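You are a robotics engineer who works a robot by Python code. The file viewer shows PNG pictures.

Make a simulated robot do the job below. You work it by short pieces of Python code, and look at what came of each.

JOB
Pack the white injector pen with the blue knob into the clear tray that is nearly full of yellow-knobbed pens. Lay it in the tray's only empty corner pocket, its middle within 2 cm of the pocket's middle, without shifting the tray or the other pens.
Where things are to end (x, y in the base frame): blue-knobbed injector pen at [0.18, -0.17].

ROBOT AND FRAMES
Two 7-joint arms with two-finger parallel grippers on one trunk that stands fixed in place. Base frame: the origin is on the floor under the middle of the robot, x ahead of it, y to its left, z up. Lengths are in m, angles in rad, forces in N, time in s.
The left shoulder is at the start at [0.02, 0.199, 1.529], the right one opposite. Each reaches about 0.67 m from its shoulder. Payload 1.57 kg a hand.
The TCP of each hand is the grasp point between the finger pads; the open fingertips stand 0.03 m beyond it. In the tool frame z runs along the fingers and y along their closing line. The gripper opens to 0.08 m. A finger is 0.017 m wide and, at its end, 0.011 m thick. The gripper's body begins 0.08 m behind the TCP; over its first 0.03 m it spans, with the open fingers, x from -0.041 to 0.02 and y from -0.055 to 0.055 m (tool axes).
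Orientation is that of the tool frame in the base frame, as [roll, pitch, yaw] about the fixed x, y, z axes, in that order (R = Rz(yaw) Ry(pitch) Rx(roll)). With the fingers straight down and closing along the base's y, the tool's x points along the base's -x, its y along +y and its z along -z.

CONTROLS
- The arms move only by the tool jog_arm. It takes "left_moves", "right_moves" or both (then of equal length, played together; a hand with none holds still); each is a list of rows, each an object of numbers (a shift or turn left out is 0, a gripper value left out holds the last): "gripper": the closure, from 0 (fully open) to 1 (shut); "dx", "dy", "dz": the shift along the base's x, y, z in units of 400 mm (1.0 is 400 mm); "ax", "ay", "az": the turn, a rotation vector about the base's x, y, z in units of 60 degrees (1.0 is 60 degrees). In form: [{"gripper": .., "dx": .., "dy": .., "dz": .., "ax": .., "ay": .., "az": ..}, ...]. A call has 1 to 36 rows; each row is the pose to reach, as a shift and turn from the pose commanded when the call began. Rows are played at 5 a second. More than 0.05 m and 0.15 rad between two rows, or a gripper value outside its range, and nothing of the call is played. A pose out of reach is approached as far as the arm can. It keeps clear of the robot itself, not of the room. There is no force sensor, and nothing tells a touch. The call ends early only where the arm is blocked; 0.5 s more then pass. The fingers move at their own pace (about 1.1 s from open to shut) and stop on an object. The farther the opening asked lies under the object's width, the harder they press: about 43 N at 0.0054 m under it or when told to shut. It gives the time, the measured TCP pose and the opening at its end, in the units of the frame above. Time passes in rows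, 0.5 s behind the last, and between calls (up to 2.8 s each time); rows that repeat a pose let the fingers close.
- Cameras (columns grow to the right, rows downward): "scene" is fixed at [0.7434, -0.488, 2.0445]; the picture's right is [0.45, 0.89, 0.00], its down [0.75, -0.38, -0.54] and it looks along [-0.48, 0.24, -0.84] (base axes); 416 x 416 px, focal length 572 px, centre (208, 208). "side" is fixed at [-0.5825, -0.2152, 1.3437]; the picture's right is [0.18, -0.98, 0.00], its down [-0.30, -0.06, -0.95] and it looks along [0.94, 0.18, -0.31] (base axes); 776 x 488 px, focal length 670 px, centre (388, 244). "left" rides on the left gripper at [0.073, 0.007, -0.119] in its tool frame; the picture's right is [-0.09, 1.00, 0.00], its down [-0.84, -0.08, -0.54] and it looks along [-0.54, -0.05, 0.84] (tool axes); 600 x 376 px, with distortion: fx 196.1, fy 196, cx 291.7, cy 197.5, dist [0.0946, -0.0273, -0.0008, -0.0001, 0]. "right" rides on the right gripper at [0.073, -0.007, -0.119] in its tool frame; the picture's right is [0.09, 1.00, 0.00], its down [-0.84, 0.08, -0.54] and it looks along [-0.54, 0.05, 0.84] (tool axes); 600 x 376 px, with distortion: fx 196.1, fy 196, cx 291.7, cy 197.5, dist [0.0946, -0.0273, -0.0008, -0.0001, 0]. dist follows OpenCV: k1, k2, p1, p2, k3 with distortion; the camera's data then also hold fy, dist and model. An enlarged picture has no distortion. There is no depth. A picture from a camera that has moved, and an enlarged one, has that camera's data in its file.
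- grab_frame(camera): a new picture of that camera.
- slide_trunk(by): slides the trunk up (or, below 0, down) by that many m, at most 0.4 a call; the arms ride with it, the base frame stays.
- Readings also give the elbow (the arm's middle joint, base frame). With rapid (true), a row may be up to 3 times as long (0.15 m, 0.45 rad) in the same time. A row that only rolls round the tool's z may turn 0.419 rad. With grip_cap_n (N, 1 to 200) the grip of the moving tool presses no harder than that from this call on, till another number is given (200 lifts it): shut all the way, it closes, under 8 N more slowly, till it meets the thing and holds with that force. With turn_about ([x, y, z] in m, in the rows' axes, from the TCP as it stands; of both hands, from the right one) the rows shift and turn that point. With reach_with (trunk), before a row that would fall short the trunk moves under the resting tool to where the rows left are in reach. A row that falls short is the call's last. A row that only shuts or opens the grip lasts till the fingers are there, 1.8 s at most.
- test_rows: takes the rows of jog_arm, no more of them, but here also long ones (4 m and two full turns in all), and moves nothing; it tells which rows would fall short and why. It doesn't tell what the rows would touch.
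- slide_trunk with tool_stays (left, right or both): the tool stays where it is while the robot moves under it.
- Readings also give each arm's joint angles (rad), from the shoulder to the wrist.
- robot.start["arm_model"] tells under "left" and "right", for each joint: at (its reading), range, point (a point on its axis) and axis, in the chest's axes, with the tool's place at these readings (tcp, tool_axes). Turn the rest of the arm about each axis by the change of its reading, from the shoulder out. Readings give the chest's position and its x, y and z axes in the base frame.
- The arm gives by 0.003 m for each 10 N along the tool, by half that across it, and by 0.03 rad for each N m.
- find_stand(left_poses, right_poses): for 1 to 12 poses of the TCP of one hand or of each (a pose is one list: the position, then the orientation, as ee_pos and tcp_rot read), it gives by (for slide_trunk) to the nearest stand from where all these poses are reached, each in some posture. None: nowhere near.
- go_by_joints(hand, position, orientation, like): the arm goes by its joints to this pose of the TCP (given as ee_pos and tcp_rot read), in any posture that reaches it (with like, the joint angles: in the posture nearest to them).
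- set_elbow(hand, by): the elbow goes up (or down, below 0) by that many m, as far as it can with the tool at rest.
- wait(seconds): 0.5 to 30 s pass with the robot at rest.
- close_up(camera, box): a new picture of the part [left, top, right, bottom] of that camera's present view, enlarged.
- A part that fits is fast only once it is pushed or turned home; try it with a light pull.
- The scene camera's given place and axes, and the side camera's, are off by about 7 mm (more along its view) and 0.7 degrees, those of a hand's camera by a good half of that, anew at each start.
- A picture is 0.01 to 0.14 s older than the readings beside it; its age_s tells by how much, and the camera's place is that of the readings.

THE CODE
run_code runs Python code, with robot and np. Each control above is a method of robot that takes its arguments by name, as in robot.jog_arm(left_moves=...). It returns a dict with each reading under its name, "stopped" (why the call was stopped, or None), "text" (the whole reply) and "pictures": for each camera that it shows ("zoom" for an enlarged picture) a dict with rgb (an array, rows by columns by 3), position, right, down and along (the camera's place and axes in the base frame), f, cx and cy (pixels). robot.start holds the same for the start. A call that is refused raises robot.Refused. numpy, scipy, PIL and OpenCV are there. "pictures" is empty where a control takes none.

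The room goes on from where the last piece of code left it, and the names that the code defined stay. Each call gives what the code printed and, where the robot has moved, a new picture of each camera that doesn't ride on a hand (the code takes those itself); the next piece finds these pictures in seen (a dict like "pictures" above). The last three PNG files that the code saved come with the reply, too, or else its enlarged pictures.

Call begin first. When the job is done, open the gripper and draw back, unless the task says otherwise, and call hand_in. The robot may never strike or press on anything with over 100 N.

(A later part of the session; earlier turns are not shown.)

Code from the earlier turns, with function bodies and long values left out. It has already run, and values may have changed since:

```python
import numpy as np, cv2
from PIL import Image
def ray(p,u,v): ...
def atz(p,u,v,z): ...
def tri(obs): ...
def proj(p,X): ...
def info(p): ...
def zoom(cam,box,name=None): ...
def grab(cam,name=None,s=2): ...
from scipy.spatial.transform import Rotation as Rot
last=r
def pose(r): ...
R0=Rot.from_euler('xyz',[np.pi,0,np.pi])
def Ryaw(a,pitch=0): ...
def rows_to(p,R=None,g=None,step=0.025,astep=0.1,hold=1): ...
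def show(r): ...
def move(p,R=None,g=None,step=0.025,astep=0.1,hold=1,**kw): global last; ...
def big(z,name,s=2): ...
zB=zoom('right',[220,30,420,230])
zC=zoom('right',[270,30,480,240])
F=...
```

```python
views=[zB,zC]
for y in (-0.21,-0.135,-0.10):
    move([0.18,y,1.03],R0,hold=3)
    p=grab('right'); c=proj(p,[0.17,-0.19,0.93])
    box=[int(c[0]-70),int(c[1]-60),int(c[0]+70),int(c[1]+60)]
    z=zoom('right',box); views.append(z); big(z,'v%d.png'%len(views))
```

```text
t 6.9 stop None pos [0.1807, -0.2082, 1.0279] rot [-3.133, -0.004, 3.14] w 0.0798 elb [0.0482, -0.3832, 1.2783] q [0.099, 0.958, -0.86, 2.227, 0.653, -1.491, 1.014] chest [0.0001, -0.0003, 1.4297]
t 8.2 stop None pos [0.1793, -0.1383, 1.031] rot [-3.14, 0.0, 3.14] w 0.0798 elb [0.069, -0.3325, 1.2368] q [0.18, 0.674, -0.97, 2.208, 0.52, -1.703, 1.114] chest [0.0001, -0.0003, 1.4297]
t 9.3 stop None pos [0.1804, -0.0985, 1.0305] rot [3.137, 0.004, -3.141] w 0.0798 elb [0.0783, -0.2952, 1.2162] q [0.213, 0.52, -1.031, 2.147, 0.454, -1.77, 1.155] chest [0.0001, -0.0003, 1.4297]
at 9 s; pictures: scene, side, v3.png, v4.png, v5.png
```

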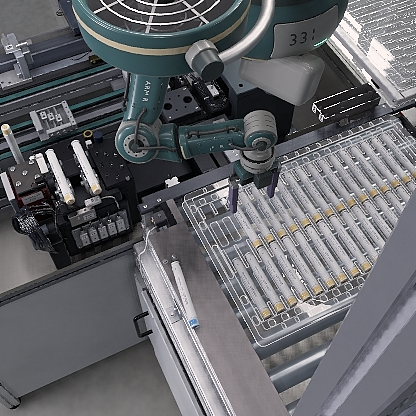

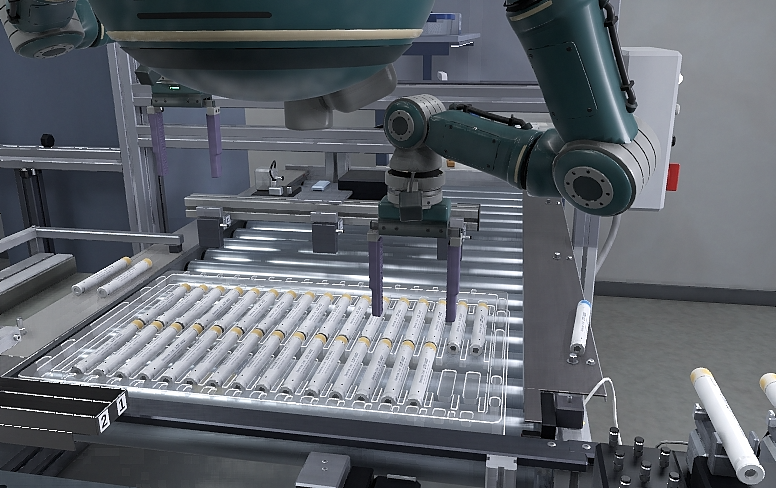

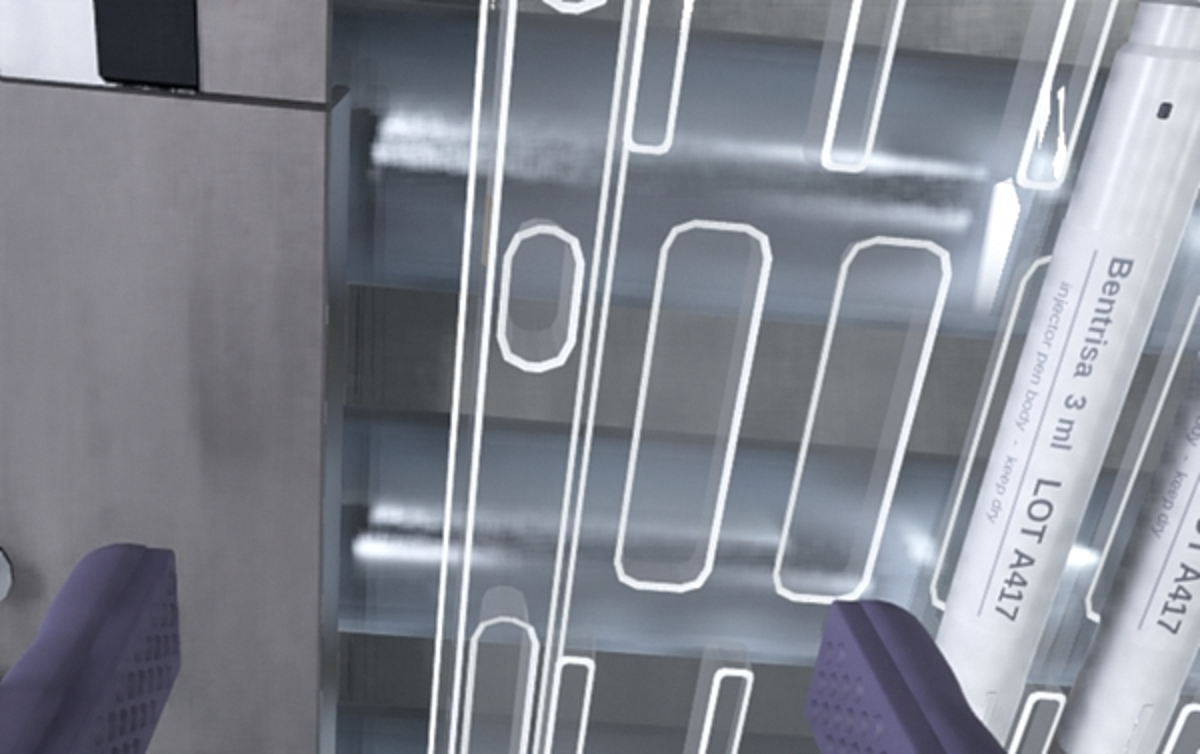

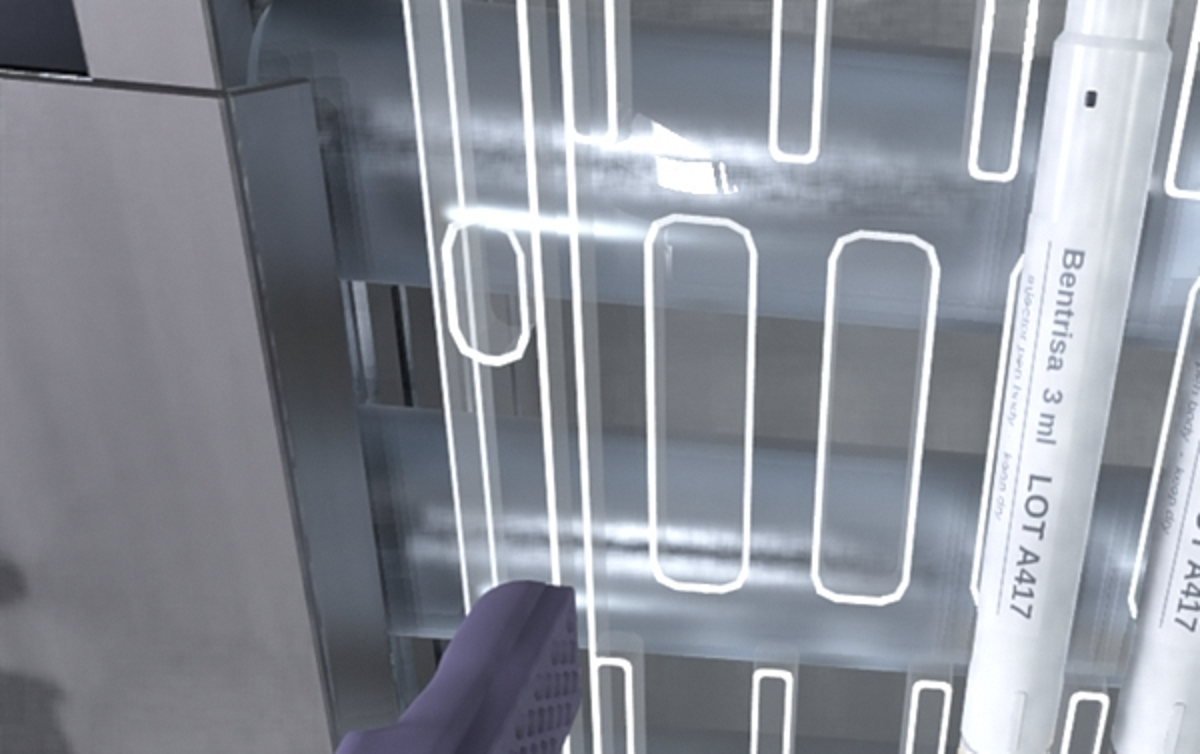

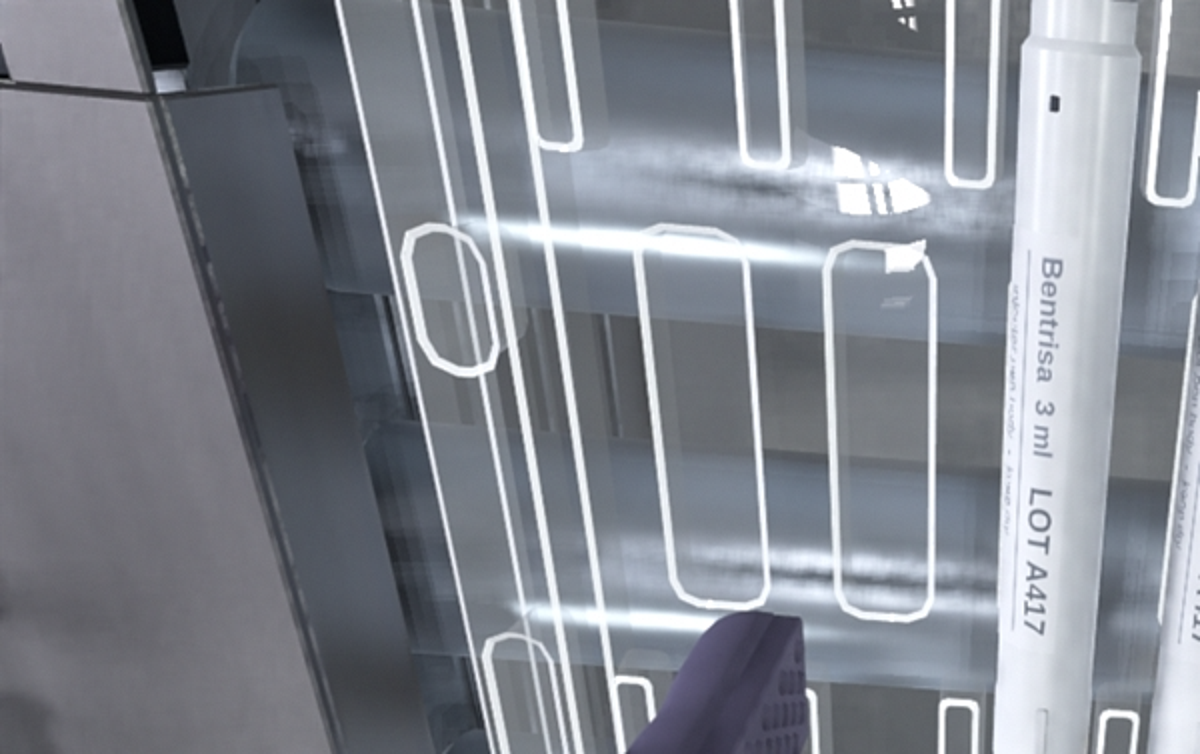

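```python
from scipy import ndimage as ndi
def projN(p,X):
    d=X-p['position']; w=d@p['along']; return p['cx']+p['f']*(d@p['right'])/w, p['cy']+p['f']*(d@p['down'])/w
ys=np.arange(-0.235,-0.10,0.00015); zs_=np.arange(0.955,0.885,-0.00015)
Y,Z=np.meshgrid(ys,zs_)
outs=[]
for xs in ([0.183,0.188,0.193],[0.155,0.157,0.159]):
    acc=[]
    for v in views:
        g=v['rgb'].mean(2); rid=np.clip(ndi.gaussian_filter(g,1.0)-ndi.gaussian_filter(g,4),0,40)
        s=0
        for x in xs:
            u,w=projN(v,np.stack([np.full_like(Y,x),Y,Z],-1)); s=s+ndi.map_coordinates(rid,[w-0.5,u-0.5],order=1)
        acc.append(s/len(xs))
    acc=np.array(acc); m=np.prod(acc+2,0)**(1/len(views))
    pk=(m==ndi.maximum_filter(m,(41,15)))&(m>12)
    print(xs,[(round(Y[i,j],4),round(Z[i,j],4),round(m[i,j])) for i,j in sorted(zip(*np.nonzero(pk)),key=lambda a:a[1])])
    outs.append(np.clip(m*7,0,255).astype(np.uint8))
Image.fromarray(np.vstack(outs)).save('a.png')
v3,v4,v5=views[2:]
for k,o in {'pen3 dot':[(v3,1164,110),(v4,1091,98),(v5,1055,103),(zB,746,229),(zC,809,245)],
 'rib1 far':[(v3,845,168),(v4,795,160),(v5,766,166),(zB,569,263),(zC,636,274)],
 'rib0 far':[(v3,648,151),(v4,595,140),(v5,560,149),(zB,455,252),(zC,531,263)],
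 'mid0 near':[(v3,720,224),(v4,701,219),(v5,688,229),(zB,505,296),(zC,560,302)],
 'mid0 far':[(v3,660,588),(v4,700,589),(v5,722,607),(zB,489,511),(zC,510,499)],
 'oval':[(v3,540,299),(v4,486,292),(v5,451,301),(zB,393,338),(zC,472,343)],
 'rail corner':[(v3,328,107),(v4,225,94),(v5,158,95),(zB,257,226),(zC,371,238)],
 'ribM0 near':[(v3,577,660),(v4,613,661),(v5,633,679),(zB,439,551),(zC,464,539)],
 'ribM1 near':[(v3,734,671),(v4,773,673),(zB,531,558)]}.items():
    X,e=tri([(p,u/2,v/2) for p,u,v in o]); print(k,X.round(4),e)
```

```text
[0.183, 0.188, 0.193] [(np.float64(-0.2159), np.float64(0.9126), 38), (np.float64(-0.2155), np.float64(0.9009), 17), (np.float64(-0.2119), np.float64(0.9447), 32), (np.float64(-0.2113), np.float64(0.9378), 12), (np.float64(-0.211), np.float64(0.8851), 29), (np.float64(-0.1957), np.float64(0.9444), 34), (np.float64(-0.1942), np.float64(0.9501), 20), (np.float64(-0.1922), np.float64(0.9333), 28), (np.float64(-0.1913), np.float64(0.9246), 13), (np.float64(-0.1901), np.float64(0.9417), 14), (np.float64(-0.1823), np.float64(0.921), 34), (np.float64(-0.1718), np.float64(0.955), 17), (np.float64(-0.1645), np.float64(0.9219), 38), (np.float64(-0.1511), np.float64(0.9211), 32), (np.float64(-0.1334), np.float64(0.9219), 36), (np.float64(-0.13), np.float64(0.9127), 12), (np.float64(-0.1298), np.float64(0.9535), 13), (np.float64(-0.1223), np.float64(0.9357), 15), (np.float64(-0.1202), np.float64(0.9211), 20), (np.float64(-0.1196), np.float64(0.9304), 14), (np.float64(-0.1192), np.float64(0.9382), 15), (np.float64(-0.119), np.float64(0.9438), 14), (np.float64(-0.1183), np.float64(0.9522), 15), (np.float64(-0.1183), np.float64(0.9174), 22), (np.float64(-0.1175), np.float64(0.949), 15), (np.float64(-0.1165), np.float64(0.9247), 15), (np.float64(-0.1157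), np.float64(0.9324), 12), (np.float64(-0.1156), np.float64(0.9379), 12), (np.float64(-0.115), np.float64(0.9475), 12), (np.float64(-0.1138), np.float64(0.9201), 14), (np.float64(-0.1135), np.float64(0.9457), 13), (np.float64(-0.1132), np.float64(0.9342), 16), (np.float64(-0.1102), np.float64(0.9346), 14), (np.float64(-0.101), np.float64(0.8874), 13)]
[0.155, 0.157, 0.159] [(np.float64(-0.2162), np.float64(0.9127), 33), (np.float64(-0.2156), np.float64(0.9331), 12), (np.float64(-0.2156), np.float64(0.933), 12), (np.float64(-0.2155), np.float64(0.8991), 16), (np.float64(-0.2135), np.float64(0.8898), 13), (np.float64(-0.212), np.float64(0.9447), 26), (np.float64(-0.2116), np.float64(0.9402), 35), (np.float64(-0.2114), np.float64(0.8851), 22), (np.float64(-0.2098), np.float64(0.9442), 32), (np.float64(-0.2092), np.float64(0.9283), 13), (np.float64(-0.209), np.float64(0.9373), 17), (np.float64(-0.2075), np.float64(0.8955), 14), (np.float64(-0.202), np.float64(0.8919), 22), (np.float64(-0.1997), np.float64(0.8868), 17), (np.float64(-0.1984), np.float64(0.945), 31), (np.float64(-0.1982), np.float64(0.8931), 16), (np.float64(-0.1976), np.float64(0.94), 36), (np.float64(-0.1967), np.float64(0.955), 14), (np.float64(-0.1966), np.float64(0.9235), 12), (np.float64(-0.1958), np.float64(0.9442), 25), (np.float64(-0.1945), np.float64(0.9496), 22), (np.float64(-0.1943), np.float64(0.9282), 20), (np.float64(-0.1943), np.float64(0.8869), 19), (np.float64(-0.1942), np.float64(0.9542), 27), (np.float64(-0.1927), np.float64(0.9324), 27), (np.float64(-0.1915), np.float64(0.9258), 12), (np.float64(-0.1915), np.float64(0.8938), 12), (np.float64(-0.1903), np.float64(0.9418), 14), (np.float64(-0.1879), np.float64(0.8893), 15), (np.float64(-0.1825), np.float64(0.9213), 34), (np.float64(-0.1813),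 np.float64(0.8904), 12), (np.float64(-0.181), np.float64(0.9127), 13), (np.float64(-0.1648), np.float64(0.9216), 38), (np.float64(-0.1513), np.float64(0.921), 28), (np.float64(-0.1336), np.float64(0.9213), 34), (np.float64(-0.1226), np.float64(0.9355), 16), (np.float64(-0.1207), np.float64(0.921), 19), (np.float64(-0.1199), np.float64(0.9304), 13), (np.float64(-0.1196), np.float64(0.9385), 14), (np.float64(-0.1193), np.float64(0.9436), 15), (np.float64(-0.1187), np.float64(0.9525), 16), (np.float64(-0.1186), np.float64(0.9171), 19), (np.float64(-0.1181), np.float64(0.9292), 13), (np.float64(-0.1168), np.float64(0.9249), 15), (np.float64(-0.1156), np.float64(0.9312), 12), (np.float64(-0.1031), np.float64(0.933), 13)]
pen3 dot [ 0.1215 -0.1145  0.938 ] [0.0005, 0.0005, 0.0007, 0.0012, 0.0002]
rib1 far [ 0.1344 -0.1581  0.9328] [0.0006, 0.0002, 0.0008, 0.0009, 0.0002]
rib0 far [ 0.1347 -0.1891  0.9323] [0.0003, 0.0004, 0.0011, 0.0009, 0.0004]
mid0 near [ 0.1461 -0.174   0.9215] [0.0005, 0.0002, 0.0011, 0.0006, 0.0003]
mid0 far [ 0.2131 -0.173   0.9229] [0.0008, 0.0007, 0.0011, 0.0009, 0.0002]
oval [ 0.1557 -0.204   0.9445] [0.0004, 0.0002, 0.0011, 0.0009, 0.0005]
rail corner [ 0.1312 -0.2375  0.948 ] [0.0005, 0.0001, 0.0009, 0.0007, 0.0008]
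ribM0 near [ 0.2256 -0.1885  0.9317] [0.0007, 0.0008, 0.001, 0.0008, 0.0008]
ribM1 near [ 0.2243 -0.1576  0.9325] [0.0004, 0.0003, 0.0007]
at 9 s; pictures: a.png
```

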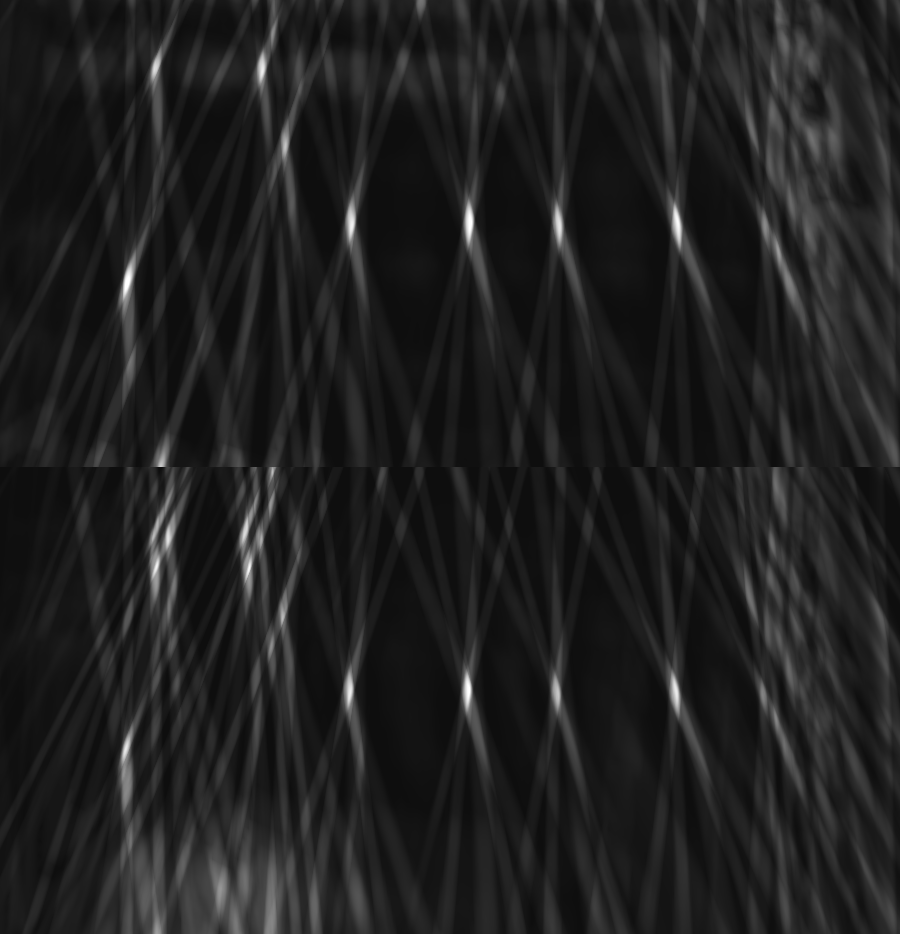

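```python
move([0.20,-0.24,1.06],R0,hold=2)
fo=zoom('right',[210,140,390,240]); big(fo,'a.png'); rfo=last
c=proj(robot.start['pictures']['side'],[0.20,-0.24,1.06]); 
so=zoom('side',[int(c[0]-65),int(c[1]-45),int(c[0]+65),int(c[1]+37)],'b.png')
last=robot.jog_arm(right_moves=[{'gripper':0.75}]*4); show(last)
fc=zoom('right',[210,140,390,240]); big(fc,'c.png'); rfc=last
print(info(fo));print(info(fc));print(info(so))
```

```text
t 11.0 stop None pos [0.2006, -0.2407, 1.0612] rot [3.139, 0.004, 3.139] w 0.0798 elb [0.0528, -0.4049, 1.3103] q [0.124, 1.107, -0.724, 2.267, 0.846, -1.473, 0.937] chest [0.0003, 0.0003, 1.4284]
t 12.8 stop None pos [0.2006, -0.2407, 1.0612] rot [3.139, 0.004, 3.139] w 0.0196 elb [0.0545, -0.4072, 1.3064] q [0.126, 1.105, -0.724, 2.267, 0.846, -1.475, 0.937] chest [0.0003, 0.0003, 1.4284]
{'position': array([ 0.1276, -0.2485,  1.1827]), 'right': array([-0.091 ,  0.9959,  0.0016]), 'down': array([0.8359, 0.0755, 0.5437]), 'along': array([ 0.5413,  0.0508, -0.8393]), 'f': 665.7, 'cx': 273.1, 'cy': 213.2, 'age_s': 0.036}
{'position': array([ 0.1276, -0.2484,  1.1827]), 'right': array([-9.080e-02,  9.959e-01,  7.000e-04]), 'down': array([0.8359, 0.0758, 0.5438]), 'along': array([ 0.5414,  0.0499, -0.8393]), 'f': 665.7, 'cx': 273.1, 'cy': 213.2, 'age_s': 0.044}
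{'position': array([-0.5825, -0.2152,  1.3437]), 'right': array([ 0.1841, -0.9829,  0.    ]), 'down': array([-0.3032, -0.0568, -0.9512]), 'along': array([ 0.935 ,  0.1752, -0.3085]), 'f': 3989.6, 'cx': -433.3, 'cy': 107.1, 'age_s': 0.121}
at 13 s; pictures: scene, side, a.png, b.png, c.png
```

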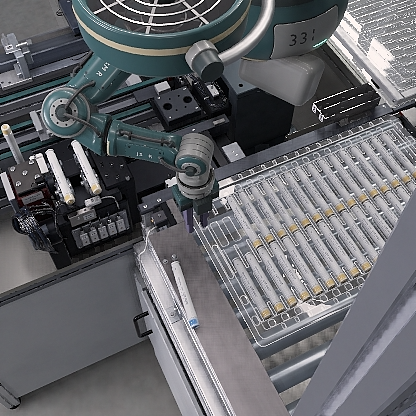

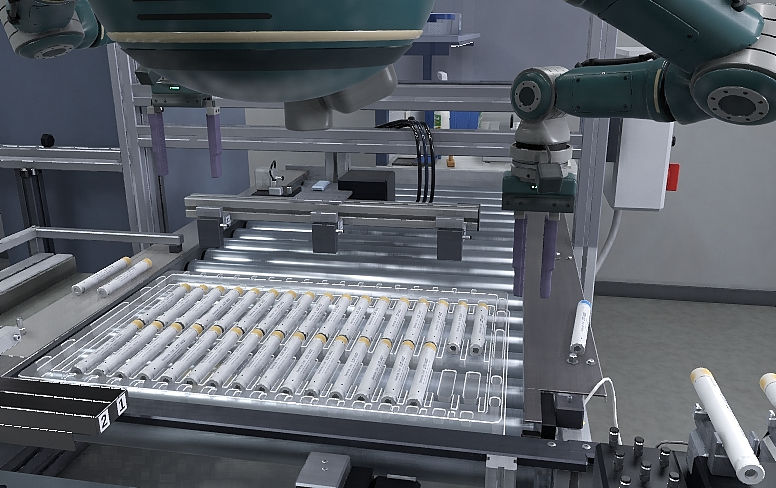

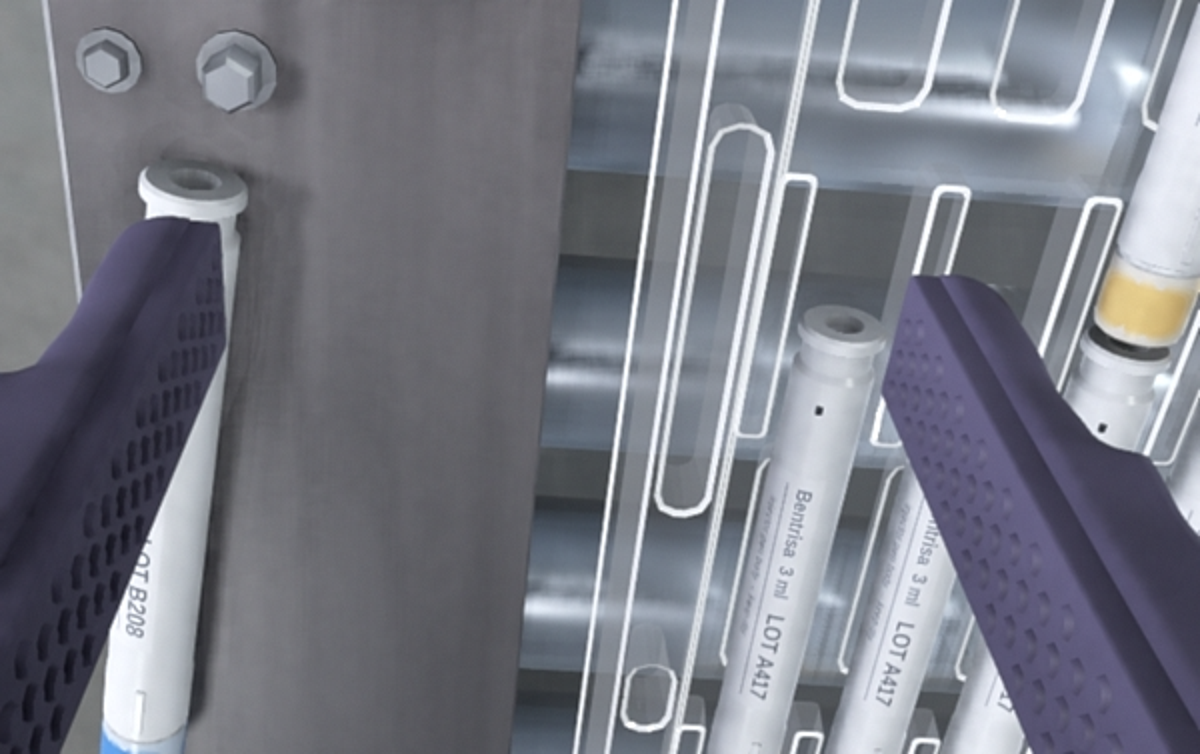

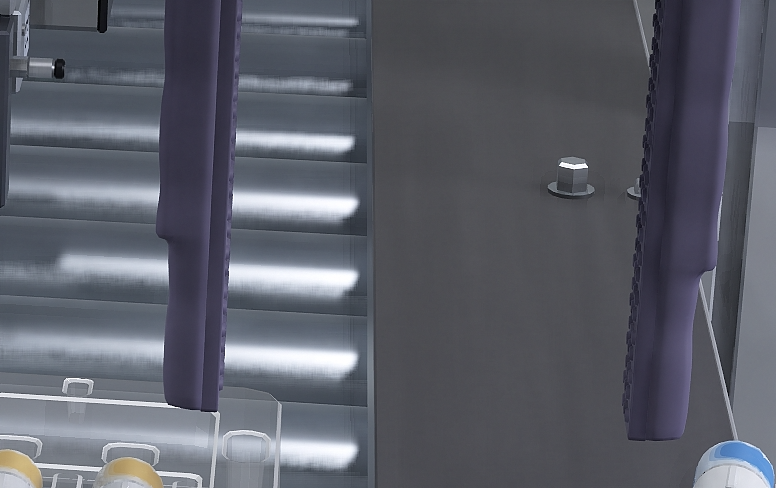

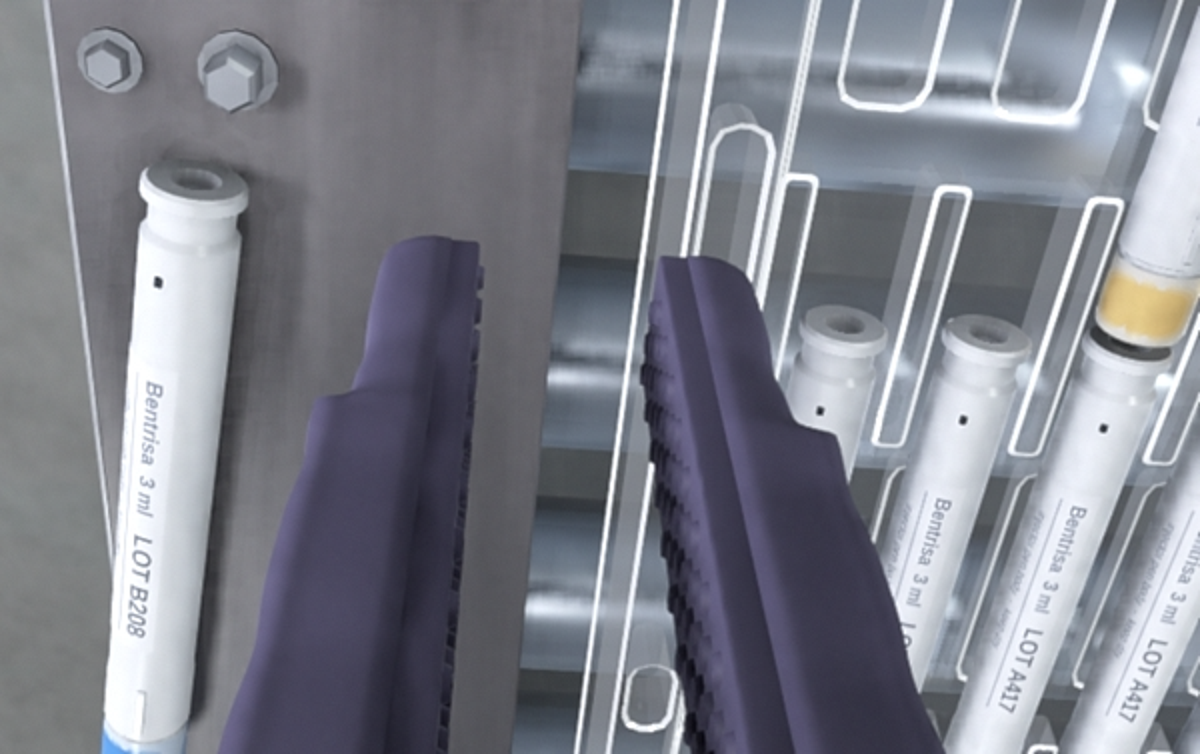

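```python
def totool(p,r):
    P,R=pose(r); q=dict(p); q['position']=R.inv().apply(p['position']-P)
    for k in('right','down','along'): q[k]=R.inv().apply(p[k])
    return q
to,tc=totool(fo,rfo),totool(fc,rfc); print(info(to)); print(info(tc))
tc=dict(to)
def sh(p,d): q=dict(p); q['position']=p['position']+np.array(d); return q
dw=(0.0798-0.0196)/2
print('-y near',tri([(to,219/2,222/2),(sh(tc,[0,-dw,0]),478/2,242/2)]))
print('+y near',tri([(to,915/2,277/2),(sh(tc,[0,dw,0]),662/2,257/2)]))
print('-y step',tri([(to,188/2,219/2),(sh(tc,[0,-dw,0]),449/2,239/2)]))
print('+y step',tri([(to,944/2,277/2),(sh(tc,[0,dw,0]),690/2,257/2)]))
o,d=ray(to,884/2,385/2); print('+y far',o+d*(0.03-o[2])/d[2])
o,d=ray(to,226/2,345/2); print('-y far',o+d*(0.03-o[2])/d[2])
o,d=ray(to,219/2,222/2); print('-y near',o+d*(0.03-o[2])/d[2])
o,d=ray(to,915/2,277/2); print('+y near',o+d*(0.03-o[2])/d[2])
move([0.29,-0.315,1.06],R0,g=0.0,hold=3)
pD=grab('right','a.png'); zD=zoom('right',[220,80,380,260]); big(zD,'b.png'); rD=last
```

```text
{'position': array([ 0.07249295, -0.00767345, -0.12181125]), 'right': array([9.35745663e-02, 9.95662494e-01, 6.07094026e-04]), 'down': array([-0.83786955,  0.07906763, -0.54014967]), 'along': array([-0.53780495,  0.05002145,  0.84159046]), 'f': 665.7, 'cx': 273.1, 'cy': 213.2, 'age_s': 0.036}
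{'position': array([ 0.07249321, -0.00757345, -0.12181099]), 'right': array([0.09337817, 0.99566068, 0.00150789]), 'down': array([-0.83786918,  0.07936789, -0.5402489 ]), 'along': array([-0.53790729,  0.04912171,  0.84158854]), 'f': 665.7, 'cx': 273.1, 'cy': 213.2, 'age_s': 0.044}
-y near (array([ 0.00582789, -0.03963367,  0.02109191]), [0.0001, 0.0001])
+y near (array([0.00674794, 0.04212225, 0.01991304]), [0.0001, 0.0001])
-y step (array([ 0.00623047, -0.04301021,  0.02034178]), [0.0001, 0.0001])
+y step (array([0.00738552, 0.04526674, 0.01921256]), [0.0001, 0.0001])
+y far [-0.01379928  0.04540586  0.03      ]
-y far [-0.01588596 -0.04139919  0.03      ]
-y near [ 0.00151655 -0.04163803  0.03      ]
+y near [0.00219297 0.04564885 0.03      ]
t 14.5 stop None pos [0.2896, -0.3135, 1.0603] rot [-3.136, -0.006, 3.14] w 0.0801 elb [0.0917, -0.3966, 1.3115] q [0.374, 1.031, -0.667, 1.761, 1.033, -1.463, 0.499] chest [0.0003, 0.0003, 1.4284]
at 15 s; pictures: scene, side, a.png, b.png
```

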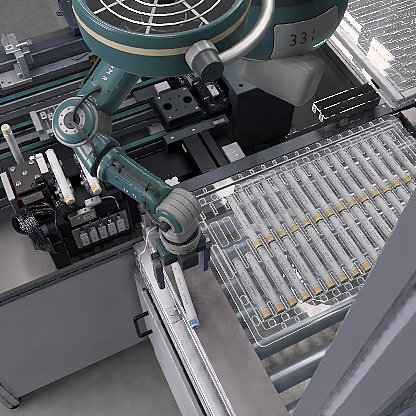

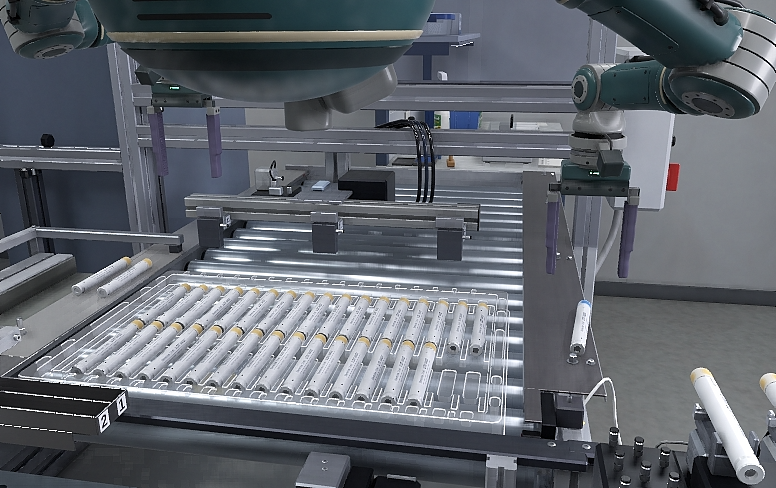

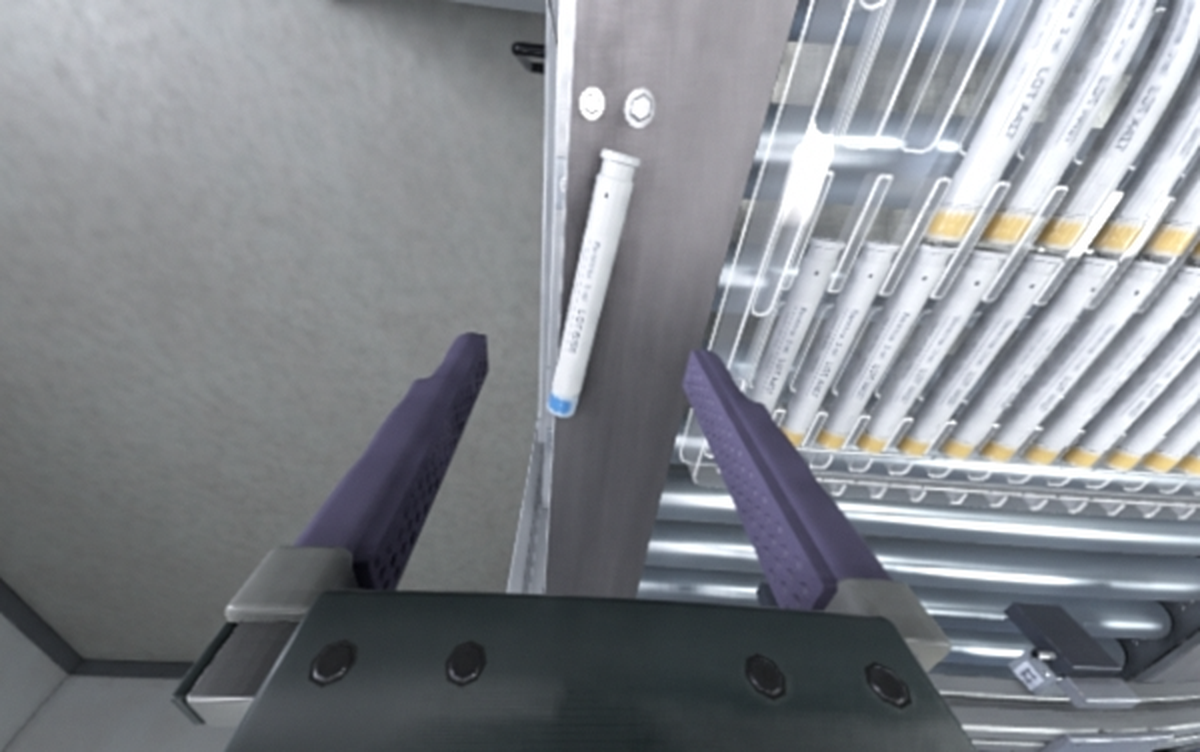

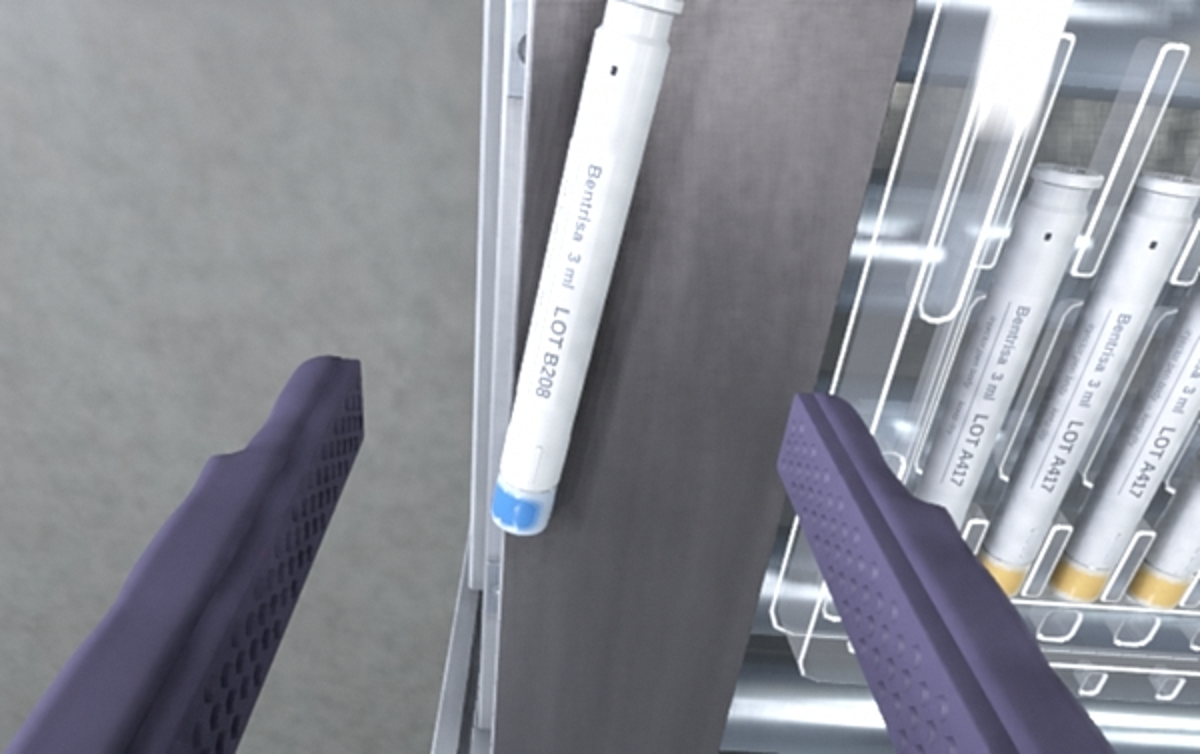

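```python
zD2=zoom('right',[220,60,380,220]); big(zD2,'a.png')
move([0.34,-0.36,1.05],R0,hold=3)
p=grab('right'); c=proj(p,[0.29,-0.315,0.958]); 
zE=zoom('right',[int(c[0]-90),int(c[1]-95),int(c[0]+90),int(c[1]+85)]); big(zE,'b.png')
move([0.34,-0.27,1.05],R0,hold=3)
p=grab('right'); c=proj(p,[0.29,-0.315,0.958]); 
zF=zoom('right',[int(c[0]-90),int(c[1]-95),int(c[0]+90),int(c[1]+85)]); big(zF,'c.png')
```

```text
t 15.8 stop None pos [0.3385, -0.3623, 1.0468] rot [3.141, 0.004, 3.141] w 0.0801 elb [0.1222, -0.3761, 1.3019] q [0.553, 0.908, -0.677, 1.307, 1.037, -1.421, 0.171] chest [0.0003, 0.0003, 1.4284]
t 17.3 stop None pos [0.34, -0.2704, 1.0507] rot [3.14, -0.002, -3.135] w 0.0801 elb [0.1342, -0.3481, 1.284] q [0.565, 0.763, -0.745, 1.522, 0.918, -1.541, 0.468] chest [0.0003, 0.0003, 1.4284]
Traceback (most recent call last):
  File "code12", line 8, in <module>
    zF=zoom('right',[int(c[0]-90),int(c[1]-95),int(c[0]+90),int(c[1]+85)]); big(zF,'c.png')
  File "code2", line 26, in zoom
    z=robot.close_up(camera=cam,box=box)['pictures']['zoom']
      ~~~~~~~~~~~~~~^^^^^^^^^^^^^^^^^^^^
Refused: -3 is not a number from 0 to 376
at 17 s; pictures: scene, side, a.png, b.png
```

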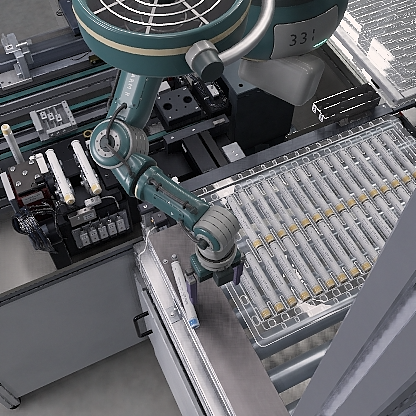

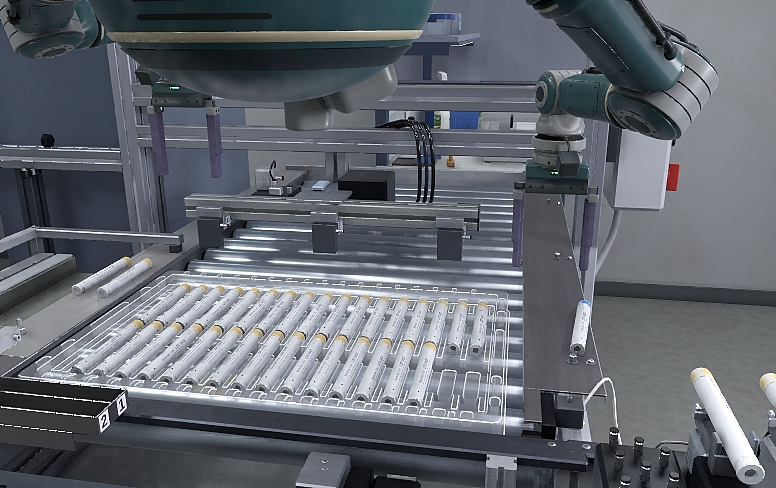

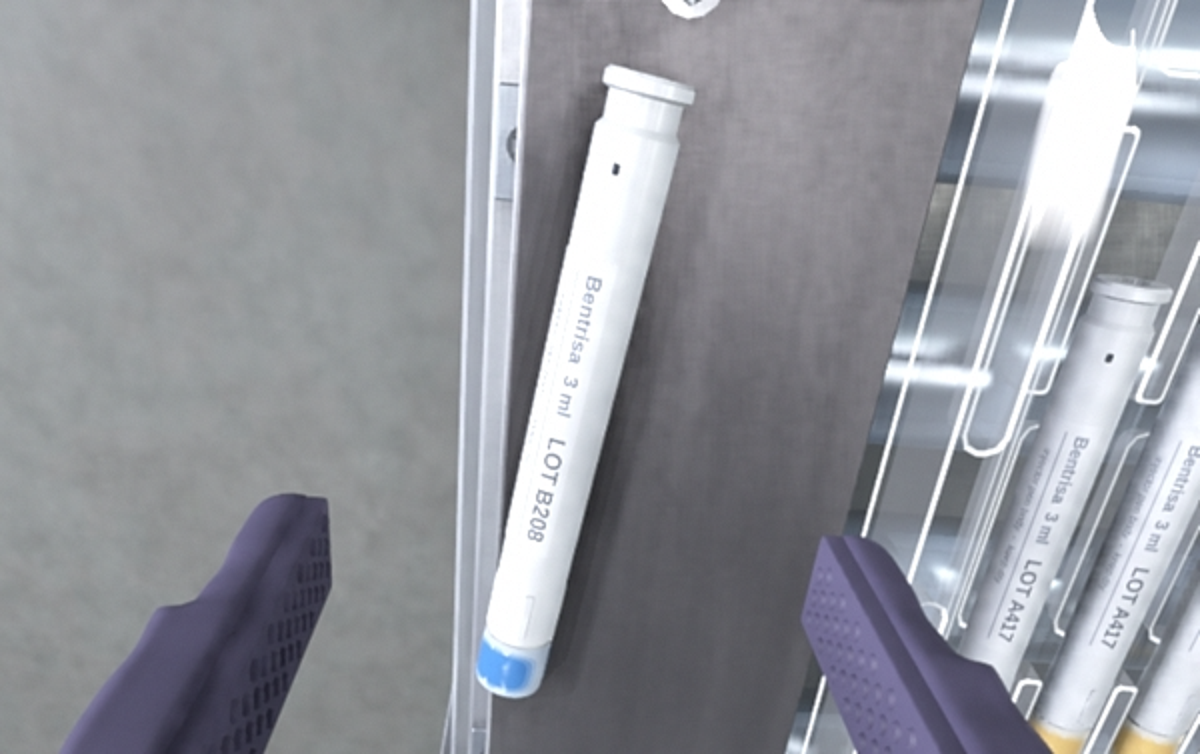

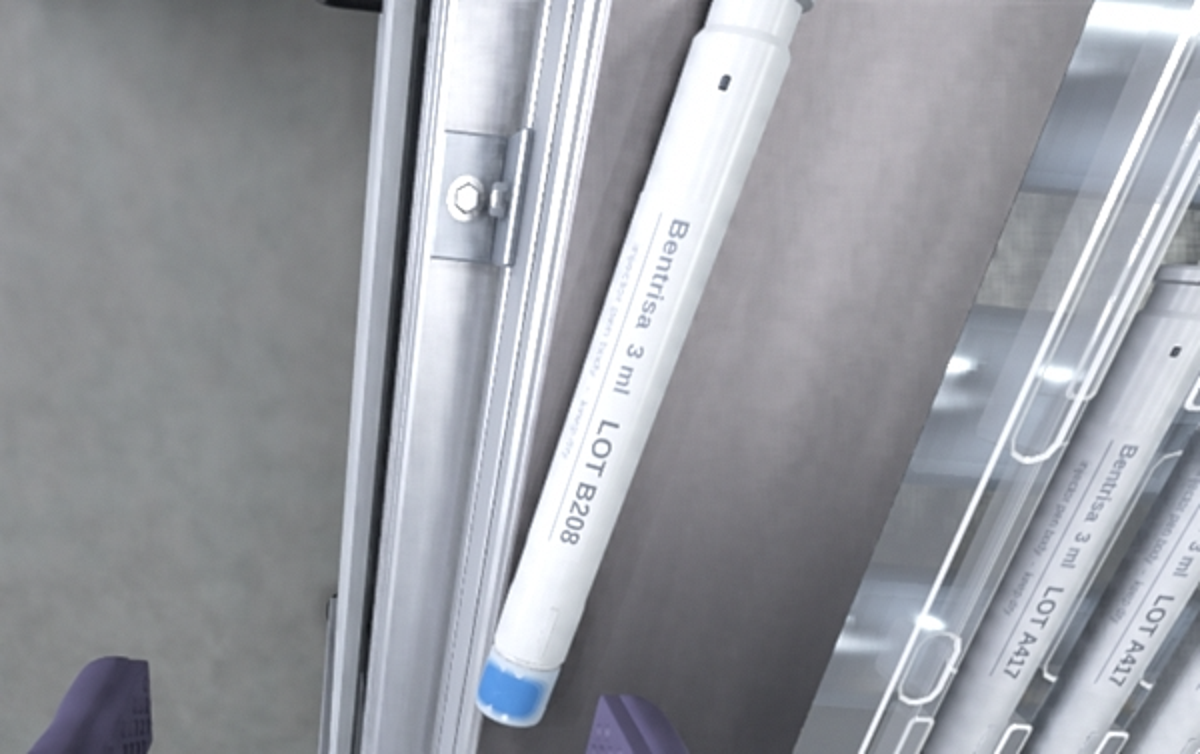

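```python
zF=zoom('right',[int(c[0]-80),0,int(c[0]+80),180]); big(zF,'c.png')
from scipy.optimize import least_squares
sil=[(zD2,590,150),(zD2,672,175),(zD2,493,600),(zD2,560,610),
     (zE,683,70),(zE,777,80),(zE,512,590),(zE,587,600),
     (fc,135,270),(fc,238,275),(fc,108,660),(fc,194,660)]
def res(x):
    a=np.array([0.22,x[0],x[1]]);b=np.array([0.37,x[2],x[1]]);t=(b-a)/np.linalg.norm(b-a);out=[]
    for p,u,v in sil:
        o,d=ray(p,u/2,v/2);n=np.cross(d,t);n/=np.linalg.norm(n);out.append(abs((o-a)@n)-x[3])
    return out
s=least_squares(res,[-0.302,0.9575,-0.325,0.0095]); print(s.x,np.round(s.fun,4))
print('dot',tri([(zD2,616/2,169/2),(zE,724/2,82/2),(fc,158/2,282/2)]))
print('8',tri([(zD2,535/2,535/2),(zE,569/2,539/2),(fc,135/2,631/2)]))
zz=s.x[1]
print('tip',atz(zD2,650/2,75/2,zz),atz(fc,197/2,180/2,zz))
print('knob end',atz(zD2,507/2,697/2,zz+0.008),atz(zE,508/2,727/2,zz+0.008))
print('ypen tip', atz(zB,765/2,153/2,0.930),'knob',atz(zB,653/2,650/2,0.938))
```

```text
[-0.30211518  0.95594297 -0.3215495   0.00913629] [-0.0012  0.001  -0.0009  0.0009  0.0004 -0.0015  0.0003 -0.0001  0.0004
  0.0001  0.001  -0.0005]
dot (array([ 0.23907703, -0.30812838,  0.9697304 ]), [0.0011, 0.0021, 0.0017])
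8 (array([ 0.32095981, -0.3179671 ,  0.97062112]), [0.0014, 0.0018, 0.002])
tip [ 0.22224584 -0.30160624  0.95594297] [ 0.2266162  -0.30275015  0.95594297]
knob end [ 0.37345168 -0.32115305  0.96394297] [ 0.37294561 -0.32309503  0.96394297]
ypen tip [ 0.10437589 -0.11066435  0.93      ] knob [ 0.25406275 -0.11046895  0.938     ]
at 17 s; pictures: c.png
```

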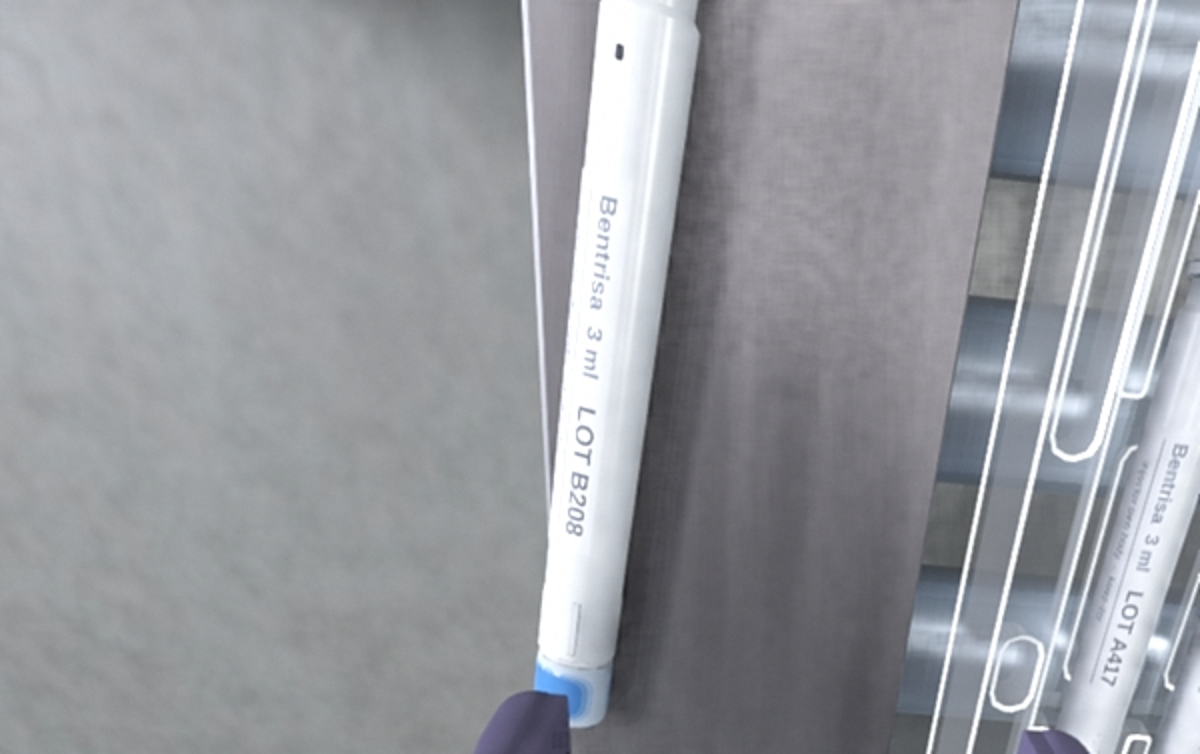

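```python
PS=robot.start['pictures']['side']; PC=robot.start['pictures']['scene']
def zside(X,name,w=130):
    c=proj(PS,X); h=w*488/776
    return zoom('side',[int(c[0]-w/2),int(c[1]-h/2),int(c[0]+w/2),int(c[1]+h/2)],name)
def zscene(X,name,w=70):
    c=proj(PC,X); z=zoom('scene',[int(c[0]-w/2),int(c[1]-w/2),int(c[0]+w/2),int(c[1]+w/2)]); big(z,name); return z
Rg=Ryaw(-0.129)
move([0.297,-0.311,1.04],Rg,g=0.45,hold=2)
move([0.297,-0.311,1.005],Rg,step=0.012,hold=3)
zG=zoom('right',[200,70,390,270]); big(zG,'a.png'); rG=last
sG=zside([0.297,-0.311,0.97],'b.png')
cG=zscene([0.297,-0.311,0.97],'c.png',90)
```

```text
t 18.5 stop None pos [0.2978, -0.3118, 1.0394] rot [3.138, 0.0, 3.009] w 0.044 elb [0.0915, -0.3857, 1.2937] q [0.358, 0.953, -0.651, 1.662, 0.977, -1.433, 0.574] chest [0.0003, 0.0003, 1.4284]
t 19.8 stop None pos [0.2981, -0.3097, 1.0051] rot [-3.137, -0.003, 3.011] w 0.044 elb [0.0931, -0.3744, 1.2774] q [0.346, 0.874, -0.693, 1.534, 0.911, -1.353, 0.532] chest [0.0003, 0.0003, 1.4284]
at 20 s; pictures: scene, side, a.png, b.png, c.png
```

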